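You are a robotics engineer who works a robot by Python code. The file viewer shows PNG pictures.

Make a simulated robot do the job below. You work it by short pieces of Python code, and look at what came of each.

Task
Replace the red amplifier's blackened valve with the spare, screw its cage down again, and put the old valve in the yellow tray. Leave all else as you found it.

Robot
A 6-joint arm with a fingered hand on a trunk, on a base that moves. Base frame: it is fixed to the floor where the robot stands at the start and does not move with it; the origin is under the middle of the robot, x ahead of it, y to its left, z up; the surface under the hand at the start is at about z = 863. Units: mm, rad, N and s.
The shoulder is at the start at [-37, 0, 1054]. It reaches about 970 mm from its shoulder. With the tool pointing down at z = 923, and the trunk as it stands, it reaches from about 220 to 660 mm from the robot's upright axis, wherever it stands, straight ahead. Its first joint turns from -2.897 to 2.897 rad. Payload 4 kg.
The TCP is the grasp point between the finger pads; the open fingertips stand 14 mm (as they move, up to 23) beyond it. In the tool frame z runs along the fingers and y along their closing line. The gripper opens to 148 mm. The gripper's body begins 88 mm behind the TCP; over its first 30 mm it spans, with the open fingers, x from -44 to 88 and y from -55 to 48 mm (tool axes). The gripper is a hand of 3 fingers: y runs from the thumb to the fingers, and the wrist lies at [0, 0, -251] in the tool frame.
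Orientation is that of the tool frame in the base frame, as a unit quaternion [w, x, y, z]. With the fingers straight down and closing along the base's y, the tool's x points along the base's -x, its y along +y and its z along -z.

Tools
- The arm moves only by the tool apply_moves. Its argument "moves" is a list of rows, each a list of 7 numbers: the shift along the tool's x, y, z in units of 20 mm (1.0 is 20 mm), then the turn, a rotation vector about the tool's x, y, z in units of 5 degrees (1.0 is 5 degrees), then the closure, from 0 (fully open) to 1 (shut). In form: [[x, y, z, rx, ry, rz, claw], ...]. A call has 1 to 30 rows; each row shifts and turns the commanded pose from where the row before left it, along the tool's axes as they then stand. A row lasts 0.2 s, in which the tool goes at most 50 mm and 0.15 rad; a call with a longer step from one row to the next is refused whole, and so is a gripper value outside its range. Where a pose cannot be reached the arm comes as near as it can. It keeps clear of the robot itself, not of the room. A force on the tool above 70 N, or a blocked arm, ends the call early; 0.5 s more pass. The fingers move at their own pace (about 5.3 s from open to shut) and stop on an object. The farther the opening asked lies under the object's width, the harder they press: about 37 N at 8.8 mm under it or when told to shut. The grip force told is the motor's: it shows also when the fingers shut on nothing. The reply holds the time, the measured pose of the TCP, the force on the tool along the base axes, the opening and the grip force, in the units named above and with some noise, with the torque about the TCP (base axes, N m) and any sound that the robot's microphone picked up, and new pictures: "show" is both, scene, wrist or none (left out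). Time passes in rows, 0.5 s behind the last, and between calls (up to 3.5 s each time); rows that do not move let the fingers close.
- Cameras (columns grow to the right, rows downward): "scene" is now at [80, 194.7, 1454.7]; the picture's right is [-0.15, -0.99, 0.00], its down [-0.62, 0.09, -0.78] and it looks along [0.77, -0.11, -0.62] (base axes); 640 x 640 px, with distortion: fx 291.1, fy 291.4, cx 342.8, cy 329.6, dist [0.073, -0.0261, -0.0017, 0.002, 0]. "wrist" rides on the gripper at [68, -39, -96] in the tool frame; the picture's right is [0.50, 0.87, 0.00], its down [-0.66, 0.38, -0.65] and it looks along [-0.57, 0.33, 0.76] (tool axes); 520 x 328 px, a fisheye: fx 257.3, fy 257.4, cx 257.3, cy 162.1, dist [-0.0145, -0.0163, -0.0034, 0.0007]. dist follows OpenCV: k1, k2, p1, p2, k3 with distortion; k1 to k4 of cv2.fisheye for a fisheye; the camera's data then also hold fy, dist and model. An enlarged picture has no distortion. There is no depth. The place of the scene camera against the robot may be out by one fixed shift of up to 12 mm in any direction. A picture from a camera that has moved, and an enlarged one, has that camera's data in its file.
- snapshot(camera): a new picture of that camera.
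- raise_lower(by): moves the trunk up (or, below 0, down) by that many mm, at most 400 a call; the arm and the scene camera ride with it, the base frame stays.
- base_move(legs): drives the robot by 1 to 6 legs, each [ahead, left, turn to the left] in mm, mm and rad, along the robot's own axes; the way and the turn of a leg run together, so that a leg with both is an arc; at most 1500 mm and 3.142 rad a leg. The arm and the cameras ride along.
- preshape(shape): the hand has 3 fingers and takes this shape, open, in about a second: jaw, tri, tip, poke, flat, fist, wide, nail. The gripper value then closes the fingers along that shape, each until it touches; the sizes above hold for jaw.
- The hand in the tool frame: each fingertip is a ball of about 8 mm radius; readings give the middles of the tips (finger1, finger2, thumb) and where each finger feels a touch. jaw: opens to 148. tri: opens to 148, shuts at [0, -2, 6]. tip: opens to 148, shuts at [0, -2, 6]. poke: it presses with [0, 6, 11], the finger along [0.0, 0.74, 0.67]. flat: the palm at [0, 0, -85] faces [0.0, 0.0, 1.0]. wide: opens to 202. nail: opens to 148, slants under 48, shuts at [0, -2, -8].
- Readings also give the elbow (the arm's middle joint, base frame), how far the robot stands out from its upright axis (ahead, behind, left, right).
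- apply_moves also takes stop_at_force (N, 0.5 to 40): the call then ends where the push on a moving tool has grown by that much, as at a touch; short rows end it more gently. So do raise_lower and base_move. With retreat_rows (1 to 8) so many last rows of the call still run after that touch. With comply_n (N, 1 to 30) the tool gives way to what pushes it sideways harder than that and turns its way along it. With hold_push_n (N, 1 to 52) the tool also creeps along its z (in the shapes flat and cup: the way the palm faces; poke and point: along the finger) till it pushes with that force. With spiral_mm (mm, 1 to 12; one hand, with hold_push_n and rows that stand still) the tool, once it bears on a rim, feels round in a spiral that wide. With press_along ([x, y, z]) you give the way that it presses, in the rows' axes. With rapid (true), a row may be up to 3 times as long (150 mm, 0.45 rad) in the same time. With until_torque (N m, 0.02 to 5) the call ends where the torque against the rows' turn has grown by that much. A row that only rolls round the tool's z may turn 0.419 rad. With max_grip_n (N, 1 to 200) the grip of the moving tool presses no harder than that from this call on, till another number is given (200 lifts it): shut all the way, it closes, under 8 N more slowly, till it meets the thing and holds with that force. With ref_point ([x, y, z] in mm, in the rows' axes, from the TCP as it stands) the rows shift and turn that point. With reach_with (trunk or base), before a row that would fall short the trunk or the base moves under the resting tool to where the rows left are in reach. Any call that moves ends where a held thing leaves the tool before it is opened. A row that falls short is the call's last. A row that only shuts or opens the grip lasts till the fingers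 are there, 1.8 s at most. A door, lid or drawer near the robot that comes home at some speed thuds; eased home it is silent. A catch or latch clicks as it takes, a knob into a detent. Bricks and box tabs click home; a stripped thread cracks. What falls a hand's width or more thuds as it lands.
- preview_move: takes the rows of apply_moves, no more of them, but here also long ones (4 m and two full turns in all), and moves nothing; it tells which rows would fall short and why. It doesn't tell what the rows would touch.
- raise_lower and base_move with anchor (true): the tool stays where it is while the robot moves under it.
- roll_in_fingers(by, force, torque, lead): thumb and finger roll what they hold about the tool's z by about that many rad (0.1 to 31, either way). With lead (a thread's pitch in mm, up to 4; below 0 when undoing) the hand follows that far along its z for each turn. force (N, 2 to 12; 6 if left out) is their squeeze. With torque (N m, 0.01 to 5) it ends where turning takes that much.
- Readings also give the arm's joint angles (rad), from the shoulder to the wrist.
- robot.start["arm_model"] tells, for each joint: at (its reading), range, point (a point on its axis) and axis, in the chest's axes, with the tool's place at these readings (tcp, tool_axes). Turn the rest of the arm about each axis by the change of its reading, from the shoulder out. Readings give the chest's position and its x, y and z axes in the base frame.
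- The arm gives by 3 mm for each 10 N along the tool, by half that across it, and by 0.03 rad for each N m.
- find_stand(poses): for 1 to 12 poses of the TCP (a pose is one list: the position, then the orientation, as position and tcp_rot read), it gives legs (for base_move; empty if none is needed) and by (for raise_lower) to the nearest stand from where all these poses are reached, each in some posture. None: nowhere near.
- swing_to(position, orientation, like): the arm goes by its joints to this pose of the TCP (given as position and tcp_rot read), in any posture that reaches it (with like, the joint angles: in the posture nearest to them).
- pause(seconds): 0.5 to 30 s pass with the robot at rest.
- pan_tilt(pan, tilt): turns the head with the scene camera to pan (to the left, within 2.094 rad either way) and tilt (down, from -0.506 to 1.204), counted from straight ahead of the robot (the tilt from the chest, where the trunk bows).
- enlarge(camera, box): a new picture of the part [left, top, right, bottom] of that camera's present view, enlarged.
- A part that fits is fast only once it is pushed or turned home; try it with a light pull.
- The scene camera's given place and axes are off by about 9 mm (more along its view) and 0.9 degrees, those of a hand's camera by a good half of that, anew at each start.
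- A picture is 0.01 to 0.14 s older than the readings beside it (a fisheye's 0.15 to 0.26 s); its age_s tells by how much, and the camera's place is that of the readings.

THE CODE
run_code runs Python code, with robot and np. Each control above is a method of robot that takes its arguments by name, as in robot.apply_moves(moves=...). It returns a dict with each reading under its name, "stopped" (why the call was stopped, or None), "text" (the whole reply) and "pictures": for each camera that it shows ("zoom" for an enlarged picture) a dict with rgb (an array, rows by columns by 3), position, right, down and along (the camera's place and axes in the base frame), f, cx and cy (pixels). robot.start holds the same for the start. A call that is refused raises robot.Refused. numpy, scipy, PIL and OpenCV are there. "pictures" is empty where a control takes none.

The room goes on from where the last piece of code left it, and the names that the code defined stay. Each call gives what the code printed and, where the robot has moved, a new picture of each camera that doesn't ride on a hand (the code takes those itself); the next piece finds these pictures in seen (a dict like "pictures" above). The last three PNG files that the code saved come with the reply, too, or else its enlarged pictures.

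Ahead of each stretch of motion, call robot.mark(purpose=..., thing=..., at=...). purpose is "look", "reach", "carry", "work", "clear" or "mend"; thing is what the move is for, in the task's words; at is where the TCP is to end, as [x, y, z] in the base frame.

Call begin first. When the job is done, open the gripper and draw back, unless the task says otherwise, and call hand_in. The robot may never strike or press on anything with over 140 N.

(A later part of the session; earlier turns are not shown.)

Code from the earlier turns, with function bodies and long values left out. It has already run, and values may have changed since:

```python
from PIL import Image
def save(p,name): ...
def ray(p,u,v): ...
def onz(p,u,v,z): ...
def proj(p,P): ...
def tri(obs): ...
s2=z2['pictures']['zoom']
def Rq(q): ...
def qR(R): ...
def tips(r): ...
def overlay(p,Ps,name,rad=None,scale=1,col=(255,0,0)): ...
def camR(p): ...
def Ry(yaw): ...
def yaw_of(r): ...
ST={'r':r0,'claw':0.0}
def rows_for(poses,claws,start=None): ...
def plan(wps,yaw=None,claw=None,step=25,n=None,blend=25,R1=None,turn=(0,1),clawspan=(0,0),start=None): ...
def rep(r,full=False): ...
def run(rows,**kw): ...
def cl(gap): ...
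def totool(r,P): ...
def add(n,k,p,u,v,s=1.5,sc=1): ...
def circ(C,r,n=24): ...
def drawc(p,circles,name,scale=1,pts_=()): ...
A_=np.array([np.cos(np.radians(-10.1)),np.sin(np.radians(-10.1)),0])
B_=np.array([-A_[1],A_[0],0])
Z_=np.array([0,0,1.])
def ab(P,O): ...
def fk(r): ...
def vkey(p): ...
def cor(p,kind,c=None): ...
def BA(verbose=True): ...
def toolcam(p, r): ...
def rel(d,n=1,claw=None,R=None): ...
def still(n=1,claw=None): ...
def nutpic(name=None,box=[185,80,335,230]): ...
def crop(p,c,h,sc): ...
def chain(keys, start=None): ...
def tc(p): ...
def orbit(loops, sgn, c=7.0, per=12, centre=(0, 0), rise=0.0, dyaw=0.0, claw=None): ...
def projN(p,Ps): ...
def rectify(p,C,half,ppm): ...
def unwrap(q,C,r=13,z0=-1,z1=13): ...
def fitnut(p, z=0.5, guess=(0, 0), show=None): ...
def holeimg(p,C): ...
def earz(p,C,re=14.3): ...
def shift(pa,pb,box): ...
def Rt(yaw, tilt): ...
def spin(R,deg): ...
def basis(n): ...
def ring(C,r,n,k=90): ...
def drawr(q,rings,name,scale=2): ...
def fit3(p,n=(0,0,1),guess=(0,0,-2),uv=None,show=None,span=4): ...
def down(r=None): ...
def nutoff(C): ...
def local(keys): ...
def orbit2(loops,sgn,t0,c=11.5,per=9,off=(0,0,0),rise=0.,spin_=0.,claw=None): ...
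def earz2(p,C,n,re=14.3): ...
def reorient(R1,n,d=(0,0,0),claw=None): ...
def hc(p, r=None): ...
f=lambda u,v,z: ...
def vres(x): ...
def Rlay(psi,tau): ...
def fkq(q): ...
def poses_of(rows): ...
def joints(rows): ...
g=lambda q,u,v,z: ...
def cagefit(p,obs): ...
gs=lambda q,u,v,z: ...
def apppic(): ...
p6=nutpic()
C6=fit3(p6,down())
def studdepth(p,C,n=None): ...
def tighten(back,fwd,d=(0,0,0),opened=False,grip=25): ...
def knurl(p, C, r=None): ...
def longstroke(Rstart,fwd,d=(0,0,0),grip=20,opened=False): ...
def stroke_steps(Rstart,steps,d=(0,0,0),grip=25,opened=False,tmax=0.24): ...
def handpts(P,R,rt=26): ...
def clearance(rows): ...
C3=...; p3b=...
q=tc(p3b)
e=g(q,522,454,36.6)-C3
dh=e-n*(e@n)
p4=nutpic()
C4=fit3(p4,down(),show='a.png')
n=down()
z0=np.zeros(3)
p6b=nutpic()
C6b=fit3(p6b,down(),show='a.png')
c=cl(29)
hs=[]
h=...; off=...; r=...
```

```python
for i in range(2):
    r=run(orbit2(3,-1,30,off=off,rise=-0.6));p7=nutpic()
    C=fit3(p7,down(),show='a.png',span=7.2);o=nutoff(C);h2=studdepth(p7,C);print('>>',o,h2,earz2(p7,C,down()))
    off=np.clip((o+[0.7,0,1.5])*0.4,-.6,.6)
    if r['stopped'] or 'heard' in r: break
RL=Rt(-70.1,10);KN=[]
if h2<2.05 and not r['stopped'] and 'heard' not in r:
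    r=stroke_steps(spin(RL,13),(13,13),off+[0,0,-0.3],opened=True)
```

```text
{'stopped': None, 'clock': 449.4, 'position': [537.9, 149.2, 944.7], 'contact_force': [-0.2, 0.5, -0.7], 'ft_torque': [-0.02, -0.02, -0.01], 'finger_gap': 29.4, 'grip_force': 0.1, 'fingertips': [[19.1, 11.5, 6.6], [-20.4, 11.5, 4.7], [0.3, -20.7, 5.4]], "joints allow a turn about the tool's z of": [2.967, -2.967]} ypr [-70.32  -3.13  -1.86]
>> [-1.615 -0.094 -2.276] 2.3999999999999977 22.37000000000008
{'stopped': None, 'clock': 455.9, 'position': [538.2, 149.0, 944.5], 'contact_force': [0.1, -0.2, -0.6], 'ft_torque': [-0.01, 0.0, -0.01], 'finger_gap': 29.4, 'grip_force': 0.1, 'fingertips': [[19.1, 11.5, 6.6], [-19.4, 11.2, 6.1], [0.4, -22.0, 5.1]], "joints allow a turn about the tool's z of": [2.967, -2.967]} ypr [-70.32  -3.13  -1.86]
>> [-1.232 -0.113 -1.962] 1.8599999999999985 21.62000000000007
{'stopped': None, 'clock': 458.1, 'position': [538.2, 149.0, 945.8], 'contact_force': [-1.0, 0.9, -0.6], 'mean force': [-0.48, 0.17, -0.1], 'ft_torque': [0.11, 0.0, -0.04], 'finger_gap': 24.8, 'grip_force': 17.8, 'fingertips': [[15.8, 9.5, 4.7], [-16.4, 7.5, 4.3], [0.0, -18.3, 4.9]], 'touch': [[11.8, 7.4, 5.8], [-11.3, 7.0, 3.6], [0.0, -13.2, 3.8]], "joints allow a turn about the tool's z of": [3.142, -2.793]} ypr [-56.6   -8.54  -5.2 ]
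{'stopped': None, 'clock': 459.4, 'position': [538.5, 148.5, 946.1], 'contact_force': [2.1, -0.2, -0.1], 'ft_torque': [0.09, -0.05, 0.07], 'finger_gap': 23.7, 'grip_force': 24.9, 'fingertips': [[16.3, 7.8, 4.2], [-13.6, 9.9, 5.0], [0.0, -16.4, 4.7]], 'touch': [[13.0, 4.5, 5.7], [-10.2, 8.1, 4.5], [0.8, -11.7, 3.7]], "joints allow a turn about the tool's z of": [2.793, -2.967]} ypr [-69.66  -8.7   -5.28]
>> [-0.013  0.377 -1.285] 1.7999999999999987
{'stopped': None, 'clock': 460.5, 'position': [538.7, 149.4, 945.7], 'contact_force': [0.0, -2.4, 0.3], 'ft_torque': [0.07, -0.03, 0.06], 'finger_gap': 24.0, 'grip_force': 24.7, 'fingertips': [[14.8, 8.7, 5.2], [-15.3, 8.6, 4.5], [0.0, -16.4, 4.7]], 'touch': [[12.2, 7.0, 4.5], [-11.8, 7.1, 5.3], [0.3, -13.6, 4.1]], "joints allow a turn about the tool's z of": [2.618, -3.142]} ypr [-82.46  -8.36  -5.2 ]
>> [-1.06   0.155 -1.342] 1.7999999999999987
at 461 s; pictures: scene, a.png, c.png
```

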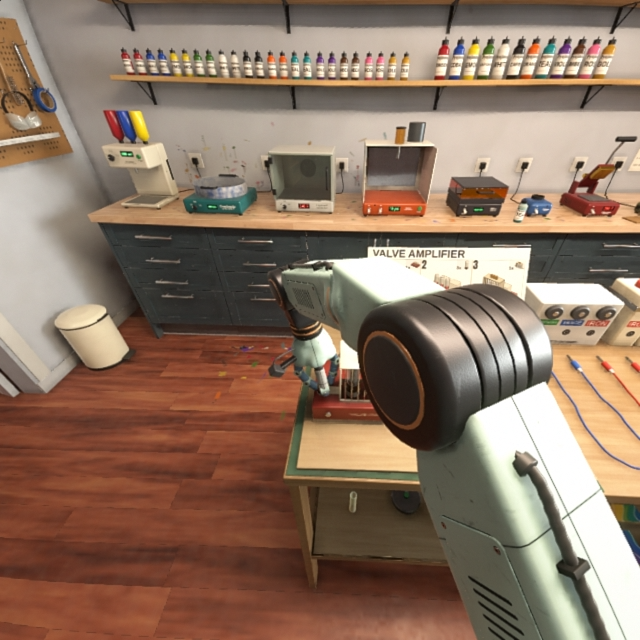

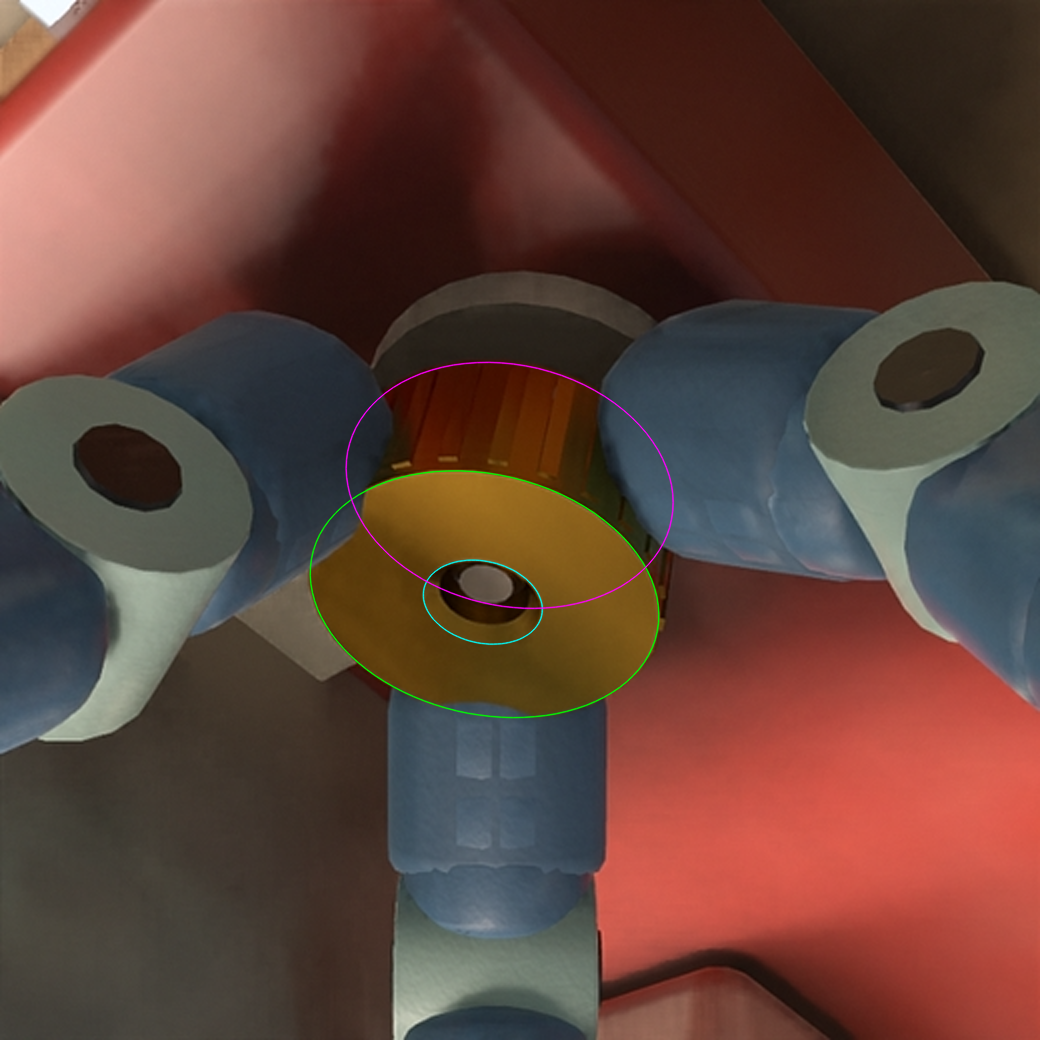

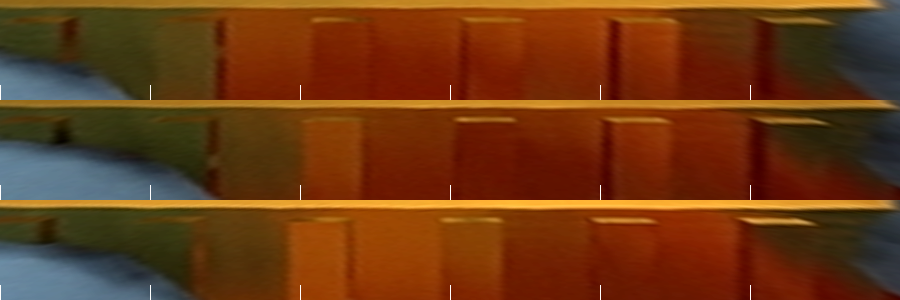

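```python
r=stroke_steps(spin(RL,13),(13,13))
```

```text
{'stopped': None, 'clock': 463.3, 'position': [537.6, 150.0, 944.3], 'contact_force': [0.4, -0.2, -0.6], 'mean force': [0.36, -0.02, -0.28], 'ft_torque': [0.02, -0.02, 0.01], 'finger_gap': 24.1, 'grip_force': 17.4, 'fingertips': [[15.1, 8.0, 4.3], [-17.2, 8.6, 5.0], [0.0, -16.4, 4.7]], 'touch': [[11.1, 6.4, 4.8], [-12.2, 7.2, 5.0], [0.1, -11.9, 5.4]], "joints allow a turn about the tool's z of": [3.142, -2.793]} ypr [-56.95  -9.    -5.05]
{'stopped': None, 'clock': 465.0, 'position': [538.0, 149.8, 944.6], 'contact_force': [2.2, -2.3, -1.8], 'ft_torque': [0.03, -0.02, 0.04], 'finger_gap': 23.4, 'grip_force': 25.4, 'fingertips': [[15.1, 8.0, 4.3], [-15.0, 10.5, 4.1], [0.0, -16.4, 4.7]], 'touch': [[10.1, 6.2, 4.5], [-10.9, 6.2, 4.0], [0.8, -12.6, 4.5]], "joints allow a turn about the tool's z of": [2.793, -2.967]} ypr [-69.4   -8.97  -5.1 ]
>> [-1.079  0.105 -1.785] 1.7399999999999987
{'stopped': None, 'clock': 465.9, 'position': [539.2, 149.6, 944.2], 'contact_force': [-1.0, -2.4, -2.4], 'ft_torque': [0.06, 0.02, 0.11], 'finger_gap': 23.2, 'grip_force': 25.1, 'fingertips': [[15.1, 8.0, 4.3], [-15.7, 8.7, 5.4], [0.0, -16.4, 4.7]], 'touch': [[10.7, 5.7, 5.2], [-11.9, 7.0, 5.0], [-0.5, -12.5, 3.9]], "joints allow a turn about the tool's z of": [2.618, -3.142]} ypr [-82.6   -9.03  -5.07]
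>> [-1.225  0.194 -1.492] 1.7399999999999987
at 466 s; pictures: scene, a.png, c.png
```

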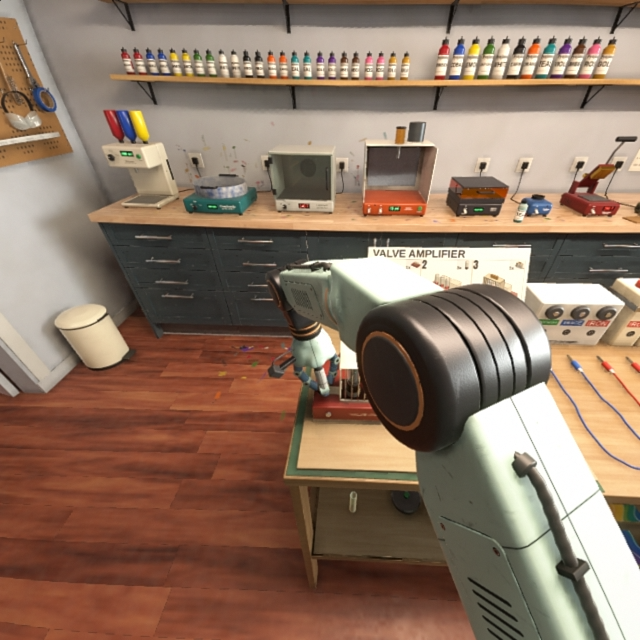

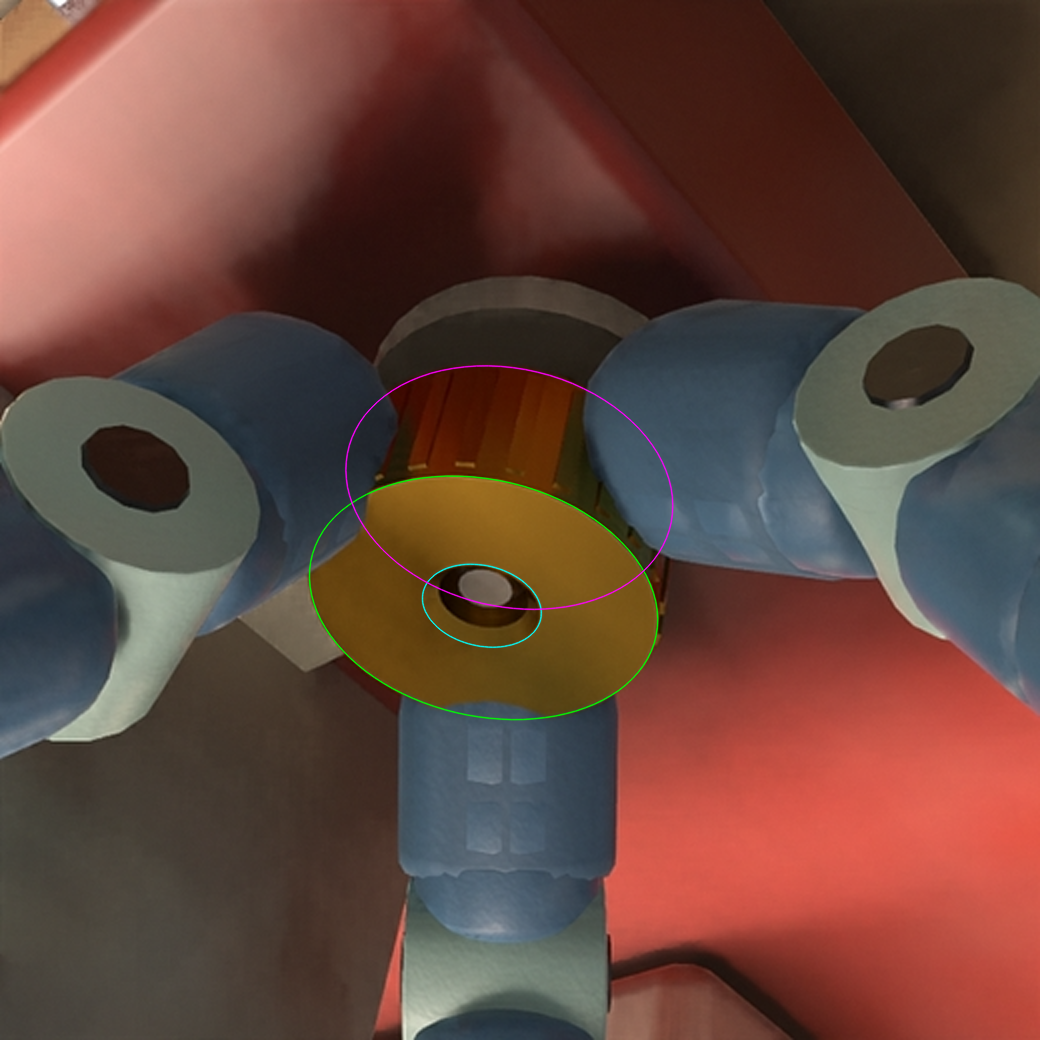

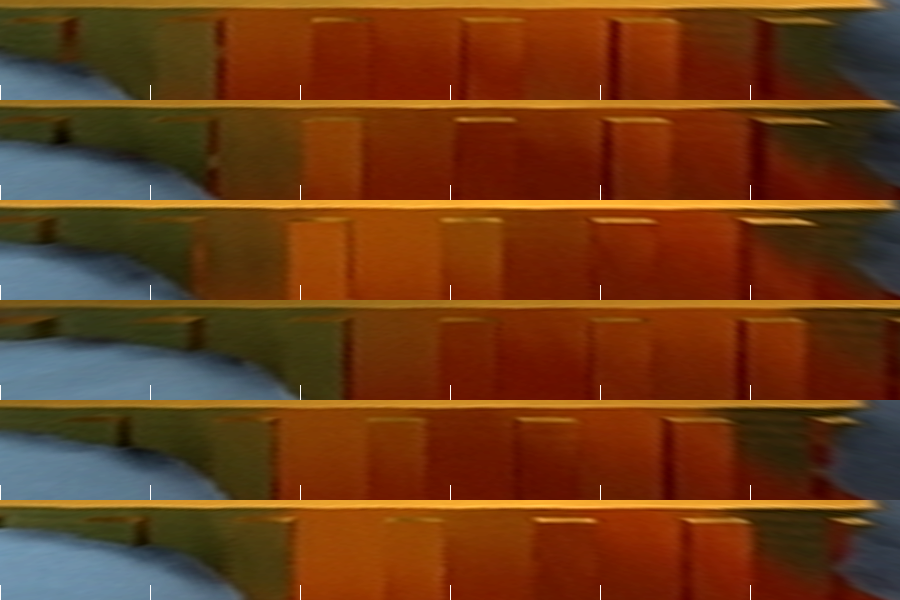

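```python
r=stroke_steps(spin(RL,13),(13,13))
p0=robot.start['pictures']['scene']['rgb']
Image.fromarray(np.asarray(p0).astype(np.uint8)).save('b.png')
```

```text
{'stopped': None, 'clock': 468.7, 'position': [537.2, 148.4, 945.7], 'contact_force': [-0.6, -1.1, 0.4], 'mean force': [0.03, -0.24, 0.07], 'ft_torque': [0.07, -0.01, 0.05], 'finger_gap': 24.1, 'grip_force': 24.4, 'fingertips': [[15.1, 8.0, 4.3], [-14.8, 9.8, 5.0], [0.0, -16.4, 4.7]], 'touch': [[11.6, 5.9, 4.1], [-12.0, 6.9, 4.7], [0.9, -12.9, 4.5]], "joints allow a turn about the tool's z of": [3.142, -2.793]} ypr [-56.98  -8.34  -5.02]
{'stopped': None, 'clock': 470.0, 'position': [537.5, 148.8, 945.9], 'contact_force': [0.0, 1.4, 0.2], 'ft_torque': [0.05, 0.01, 0.07], 'finger_gap': 23.5, 'grip_force': 25.3, 'fingertips': [[16.4, 5.9, 3.7], [-14.2, 12.2, 5.9], [0.0, -16.4, 4.7]], 'touch': [[11.6, 5.5, 5.5], [-11.1, 7.9, 3.7], [-0.9, -13.6, 5.1]], "joints allow a turn about the tool's z of": [2.793, -2.967]} ypr [-69.85  -8.61  -4.92]
>> [-1.471  0.345 -0.22 ] 1.7399999999999987
{'stopped': None, 'clock': 471.0, 'position': [538.6, 150.8, 946.3], 'contact_force': [0.1, 3.9, 0.1], 'ft_torque': [0.04, 0.02, 0.14], 'finger_gap': 23.4, 'grip_force': 24.8, 'fingertips': [[15.3, 6.5, 4.1], [-15.3, 10.8, 5.6], [0.0, -16.4, 4.7]], 'touch': [[11.0, 4.9, 4.9], [-12.2, 7.0, 4.3], [-1.4, -12.6, 5.1]], "joints allow a turn about the tool's z of": [2.618, -3.142]} ypr [-82.64  -8.39  -4.86]
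>> [-1.775  0.038 -0.633] 1.6799999999999986
at 471 s; pictures: scene, a.png, c.png, b.png
```

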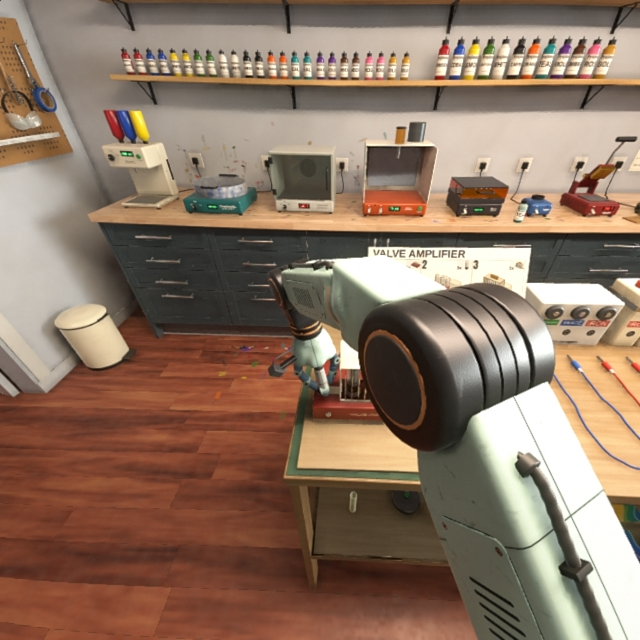

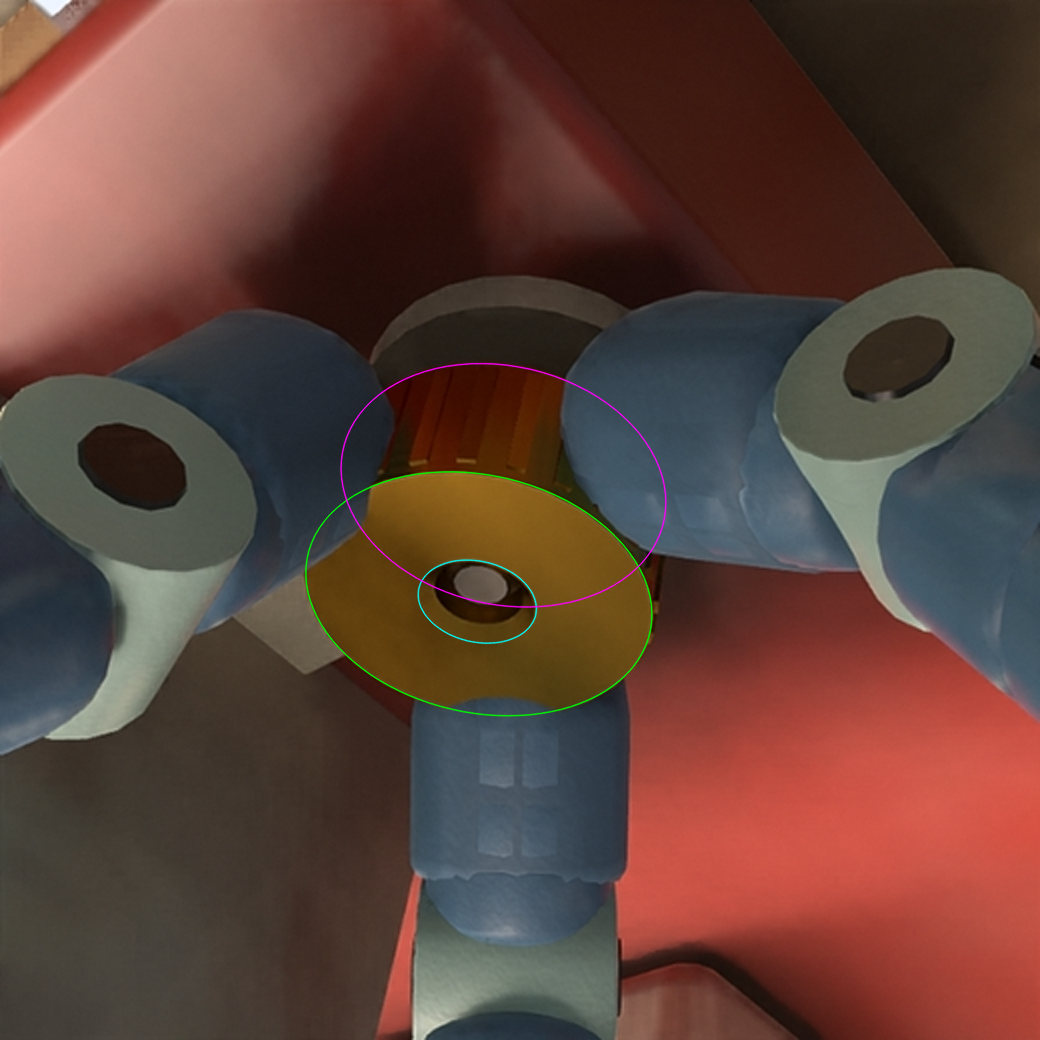

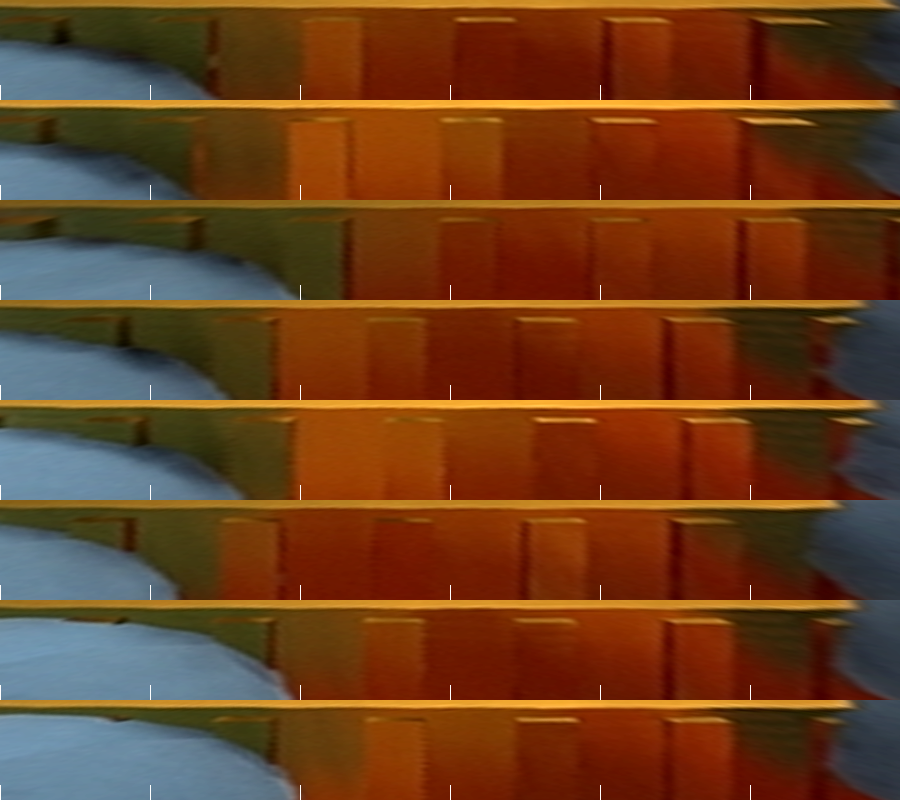

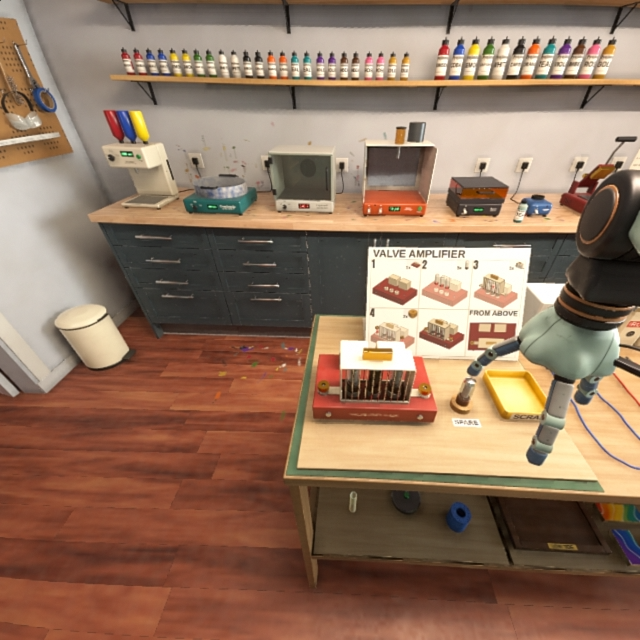

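```python
rows=local([(np.zeros(3),-x,1.0) for x in (0,2,4,6,8,10)])
print(clearance(rows))
p=robot.snapshot(camera='wrist')['pictures']['wrist']
Image.fromarray(p['rgb']).resize((1300,820),Image.LANCZOS).save('a.png')
```

```text
[2, 0, -1, -3, -4, -6]
at 471 s; pictures: a.png
```

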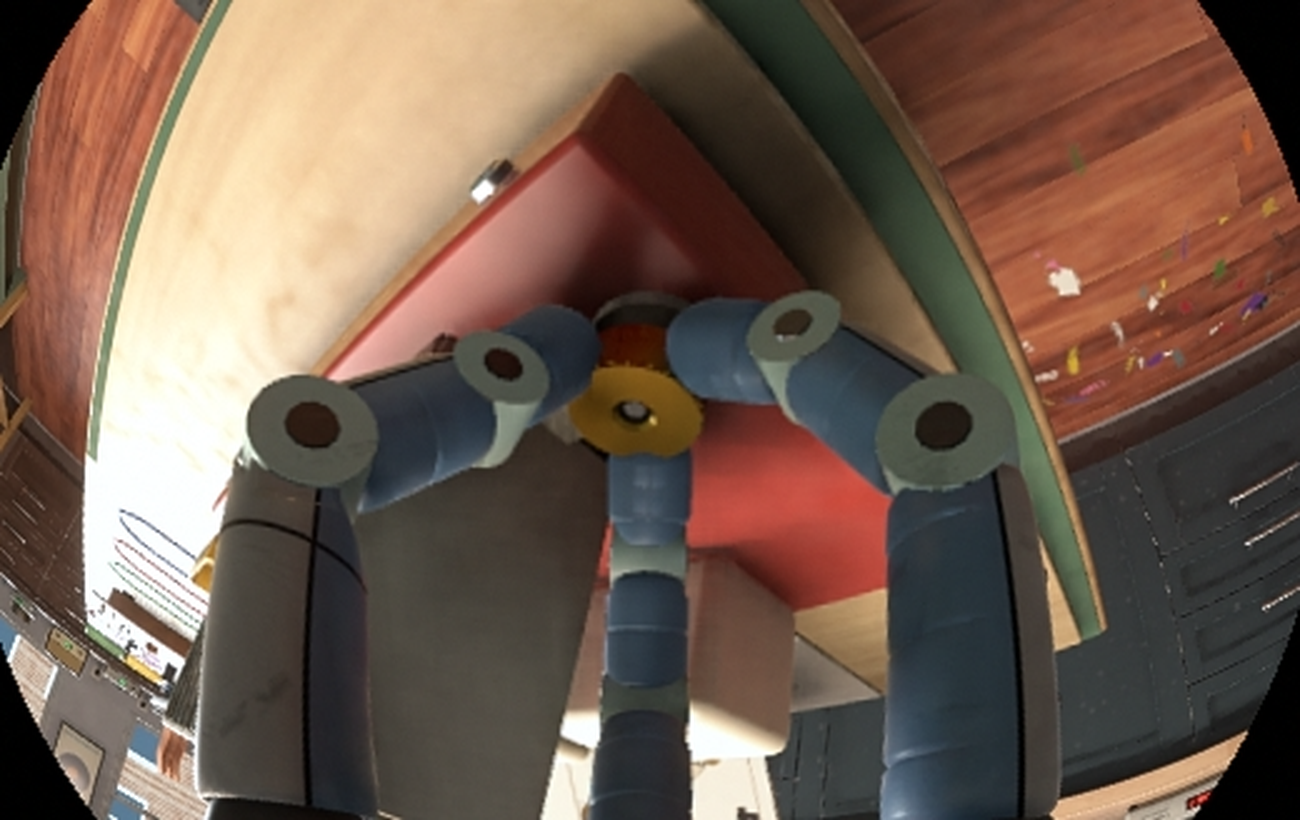

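```python
r=stroke_steps(spin(RL,13),(9,8,8),tmax=0.18)
```

```text
{'stopped': None, 'clock': 474.1, 'position': [538.2, 148.7, 945.7], 'contact_force': [-1.1, -0.6, -0.5], 'mean force': [-0.36, -0.72, -0.4], 'ft_torque': [0.08, -0.01, -0.07], 'finger_gap': 24.8, 'grip_force': 25.5, 'fingertips': [[14.9, 8.7, 3.9], [-16.7, 8.4, 4.8], [0.0, -16.4, 4.7]], 'touch': [[10.7, 6.4, 4.4], [-12.0, 8.3, 3.7], [-0.9, -12.2, 3.1]], "joints allow a turn about the tool's z of": [3.142, -2.793]} ypr [-57.48  -8.57  -5.13]
{'stopped': None, 'clock': 475.2, 'position': [538.7, 148.3, 945.6], 'contact_force': [1.1, -2.8, 0.8], 'ft_torque': [0.03, -0.01, 0.06], 'finger_gap': 24.8, 'grip_force': 25.3, 'fingertips': [[15.7, 6.9, 4.2], [-14.5, 11.1, 5.7], [0.0, -16.4, 4.7]], 'touch': [[11.9, 5.0, 5.9], [-9.7, 7.7, 3.5], [0.5, -12.0, 4.1]], "joints allow a turn about the tool's z of": [2.967, -2.967]} ypr [-65.98  -8.83  -5.37]
>> [-0.717  0.512 -0.471] 1.6799999999999986
{'stopped': None, 'clock': 476.3, 'position': [538.7, 148.2, 945.7], 'contact_force': [1.5, -3.9, -0.6], 'ft_torque': [0.03, -0.02, 0.17], 'finger_gap': 24.4, 'grip_force': 25.0, 'fingertips': [[15.7, 6.9, 4.2], [-13.7, 11.2, 4.3], [0.0, -16.4, 4.7]], 'touch': [[12.0, 5.7, 5.9], [-10.0, 9.3, 4.1], [-0.4, -11.8, 3.7]], "joints allow a turn about the tool's z of": [2.793, -3.142]} ypr [-73.79  -8.7   -5.1 ]
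>> [-0.494  0.558 -0.376] 1.6499999999999988
{'stopped': None, 'clock': 477.2, 'position': [538.0, 148.2, 945.4], 'contact_force': [-0.7, -4.2, 0.5], 'ft_torque': [0.1, -0.02, 0.15], 'finger_gap': 24.5, 'grip_force': 25.0, 'fingertips': [[15.7, 6.9, 4.2], [-13.7, 11.2, 4.3], [0.0, -16.4, 4.7]], 'touch': [[12.2, 5.6, 4.7], [-9.7, 8.3, 4.3], [-1.1, -12.3, 4.2]], "joints allow a turn about the tool's z of": [2.618, -3.142]} ypr [-81.55  -8.66  -5.12]
>> [-0.9    0.816 -0.27 ] 1.7099999999999986
at 477 s; pictures: scene, a.png, c.png
```

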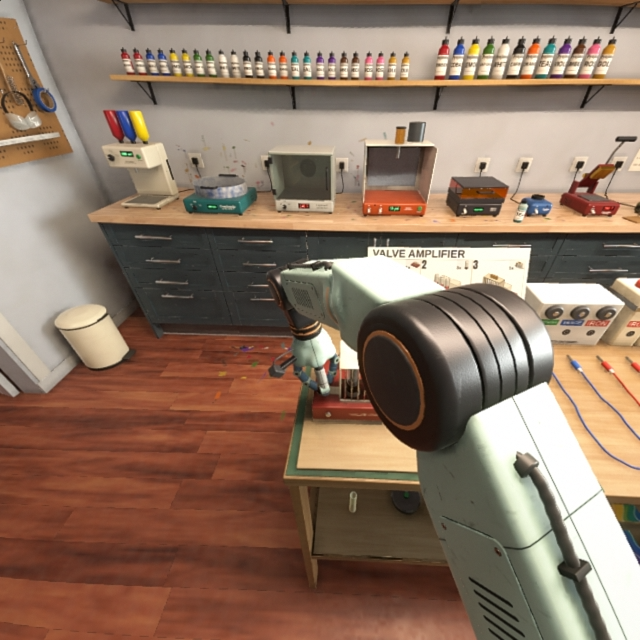

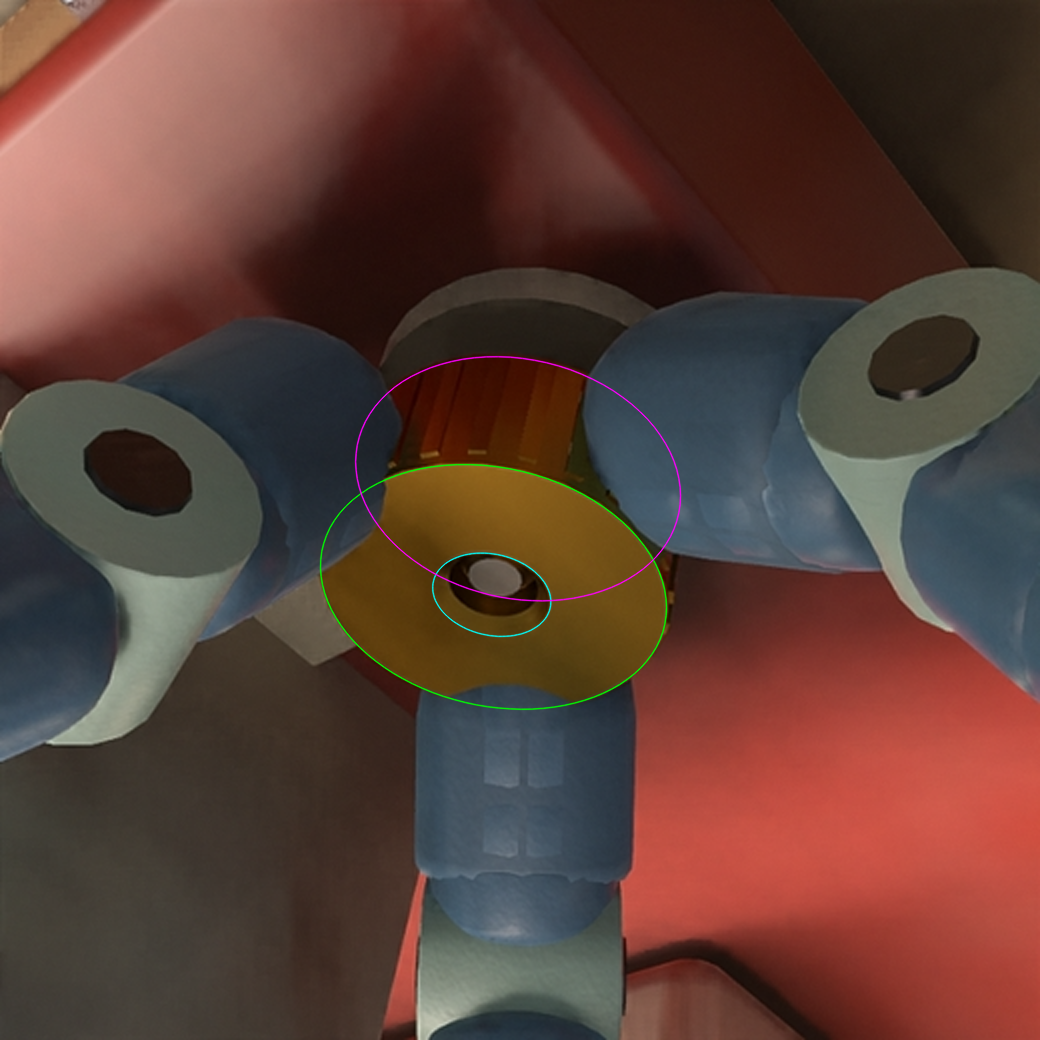

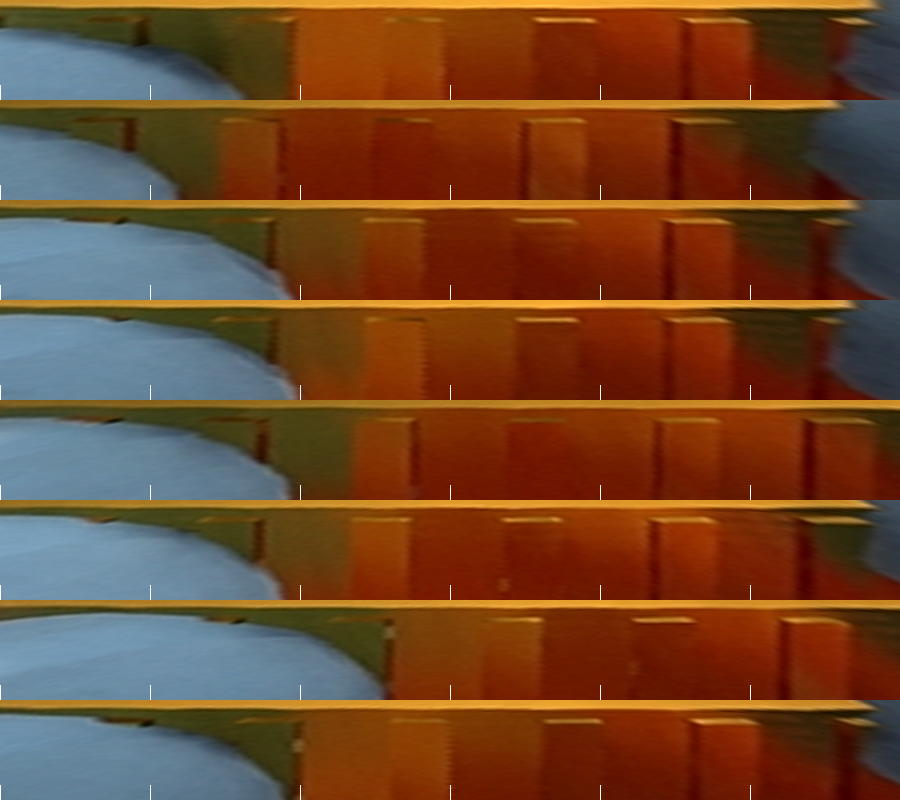

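```python
P=np.array(ST['r']['position'],float)
print(robot.start['position'],robot.start['tcp_rot'])
c_keep=ST['claw'];ST['claw']=cl(38)
END=np.array([370,-170,1120.])
wps=[P+B_*6+Z_*24,P+B_*22+Z_*42,P+B_*26+Z_*150-A_*25,np.array([430,60,1130.]),END]
rows=plan(wps,yaw=-45,claw=0.0,n=26,blend=45,turn=(0.3,0.95),clawspan=(0.42,0.95))
print(clearance(rows))
print([np.round(p_[0]).tolist() for p_ in poses_of(rows)])
print(np.round([r_[6] for r_ in rows],2))
print(robot.preview_move(moves=rows)['text'])
ST['claw']=c_keep
```

```text
[322.7, -125.3, 1109.5] [0.0, 0.0, 1.0, 0.0]
[3, 7, 14, 18, 25, 32, 40, 50, 59, 64, 69, 76, 84, 90, 93, 93, 93, 95, 102, 111, 122, 134, 144, 154, 163, 171]
[[538.0, 151.0, 956.0], [539.0, 155.0, 969.0], [541.0, 164.0, 981.0], [539.0, 169.0, 997.0], [536.0, 172.0, 1015.0], [531.0, 173.0, 1035.0], [527.0, 175.0, 1056.0], [519.0, 173.0, 1077.0], [507.0, 162.0, 1095.0], [493.0, 145.0, 1105.0], [478.0, 125.0, 1111.0], [463.0, 104.0, 1117.0], [448.0, 83.0, 1123.0], [435.0, 61.0, 1127.0], [425.0, 37.0, 1128.0], [418.0, 12.0, 1128.0], [411.0, -12.0, 1127.0], [405.0, -35.0, 1126.0], [399.0, -57.0, 1125.0], [394.0, -78.0, 1124.0], [389.0, -98.0, 1123.0], [384.0, -116.0, 1122.0], [380.0, -132.0, 1122.0], [376.0, -146.0, 1121.0], [373.0, -159.0, 1120.0], [370.0, -170.0, 1120.0]]
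[0.74 0.74 0.74 0.74 0.74 0.74 0.74 0.74 0.74 0.74 0.74 0.68 0.63 0.58
 0.52 0.47 0.42 0.36 0.31 0.25 0.2  0.15 0.09 0.04 0.   0.  ]
every row is in reach
fingertips at the last pose, as now bent (base frame): [[361.0, -149.0, 1117.0], [385.0, -168.0, 1117.0], [355.0, -178.0, 1116.0]]
at 477 s; pictures: scene
```

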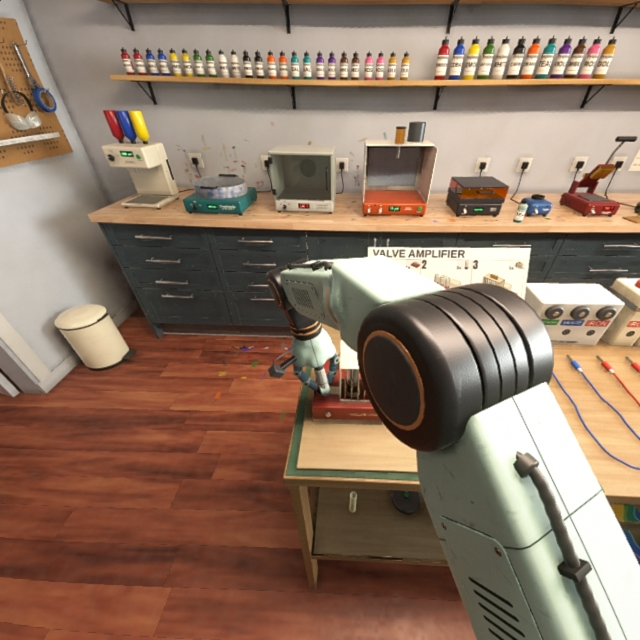

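```python
END=np.array([325,-150,1115.])
robot.mark(purpose='clear',thing="the cage's left thumb nut",at=END.tolist())
c_keep=ST['claw'];ST['claw']=cl(34)
wps=[P+B_*5+Z_*24,P+B_*22+Z_*42,P+B_*26+Z_*150-A_*25,np.array([420,50,1122.]),END]
rows=plan(wps,yaw=-10,claw=0.0,n=27,blend=45,turn=(0.12,0.98),clawspan=(0.36,0.95))
print(clearance(rows))
pv=robot.preview_move(moves=rows)['text'];print(pv)
assert 'every row is in reach' in pv
r=run(still(1,cl(34))+rows)
print(r['text'])
za=robot.enlarge(camera='scene',box=[305,315,445,445])['pictures']['zoom']
zt=robot.enlarge(camera='scene',box=[440,335,580,445])['pictures']['zoom']
Image.fromarray(za['rgb']).save('a.png');Image.fromarray(zt['rgb']).save('b.png');Image.fromarray(s2['rgb']).save('c.png')
```

```text
[3, 6, 13, 17, 23, 32, 39, 49, 58, 61, 62, 66, 72, 78, 84, 89, 93, 96, 100, 106, 115, 126, 137, 147, 156, 165, 172]
every row is in reach
fingertips at the last pose, as now bent (base frame): [[308.0, -135.0, 1112.0], [338.0, -137.0, 1112.0], [319.0, -162.0, 1112.0]]
{'stopped': None, 'clock': 484.5, 'position': [321.4, -145.7, 1116.5], 'contact_force': [0.0, 0.3, -0.3], 'ft_torque': [0.0, -0.04, 0.01], 'finger_gap': 147.7, 'grip_force': 0.0, 'fingertips': [[71.4, 41.1, 6.1], [-72.0, 40.9, 5.7], [-0.8, -81.7, 6.3]], "joints allow a turn about the tool's z of": [4.712, -1.047]} ypr [-10.55  -0.11   0.01]
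clock: 484.5
position: [321.4, -145.7, 1116.5]
tcp_rot: [0.001, 0.092, 0.996, 0.0]
contact_force: [0.0, 0.3, -0.3]
ft_torque: [0.0, -0.04, 0.01]
finger_gap: 147.7
grip_force: 0.0
shape: tip
fingertips: [[71.4, 41.1, 6.1], [-72.0, 40.9, 5.7], [-0.8, -81.7, 6.3]]
joint angles: [0.456, -0.147, 0.0, 1.84, 0.082, 1.288, -1.861]
elbow: [15.4, 7.9, 1424.5]
joints allow a turn about the tool's z of: [4.712, -1.047]
trunk travel left (down, up): [-205.0, 112.0]
robot x, y, heading: [0.8, -1.4, 0.004]
stands out: [410.0, 308.0, 346.0, 260.0]
chest position: [-65.8, -0.1, 1058.4]
chest axes: [[0.9842, 0.0, -0.1769], [0.0, 1.0, 0.0], [0.1769, 0.0, 0.9842]]
head pan, tilt: [-0.147, 0.674]
at 485 s; pictures: scene, a.png, b.png, c.png
```

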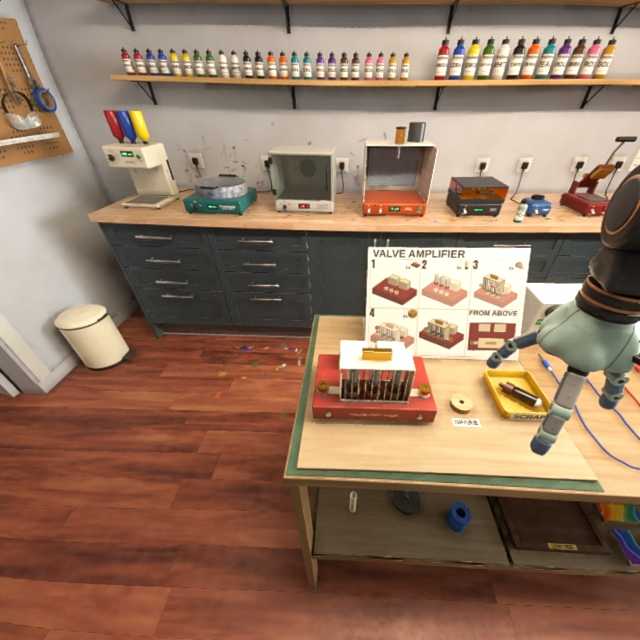

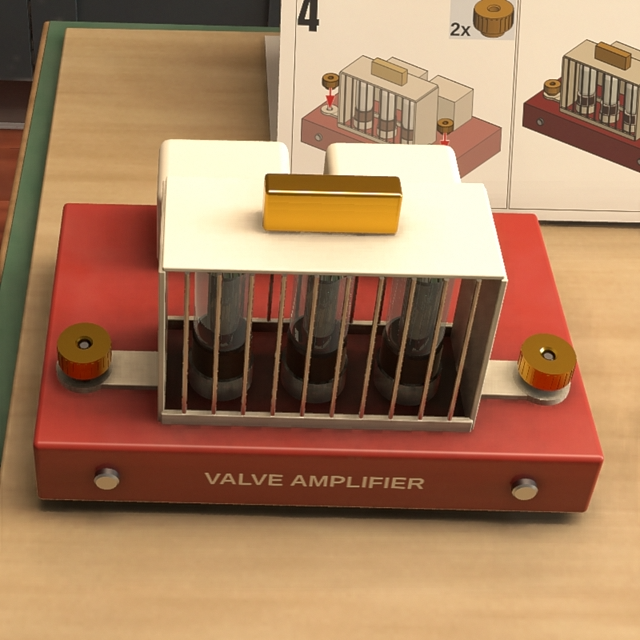

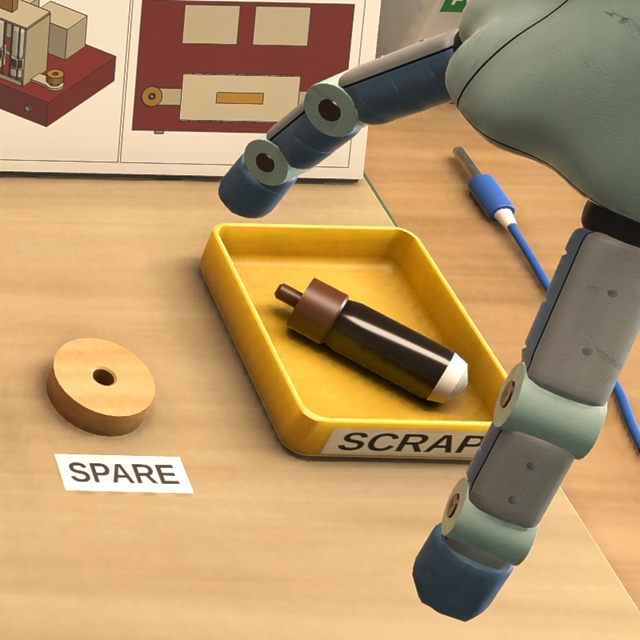

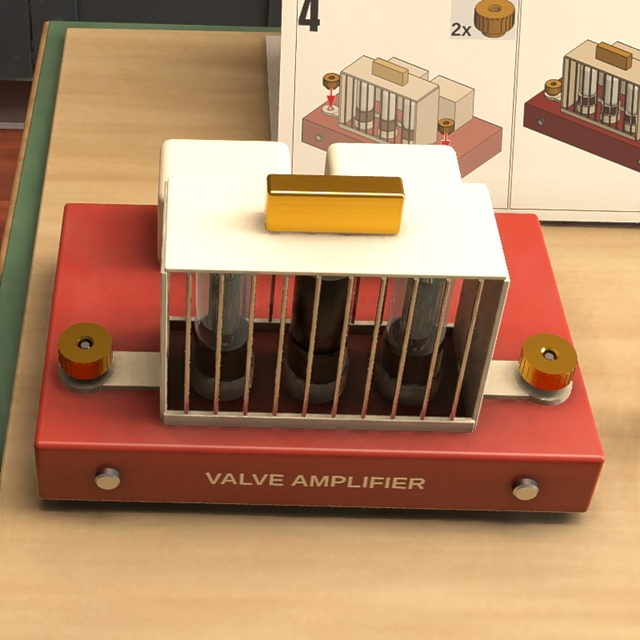

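Request:
hand_in()

```text
Handed in.
```

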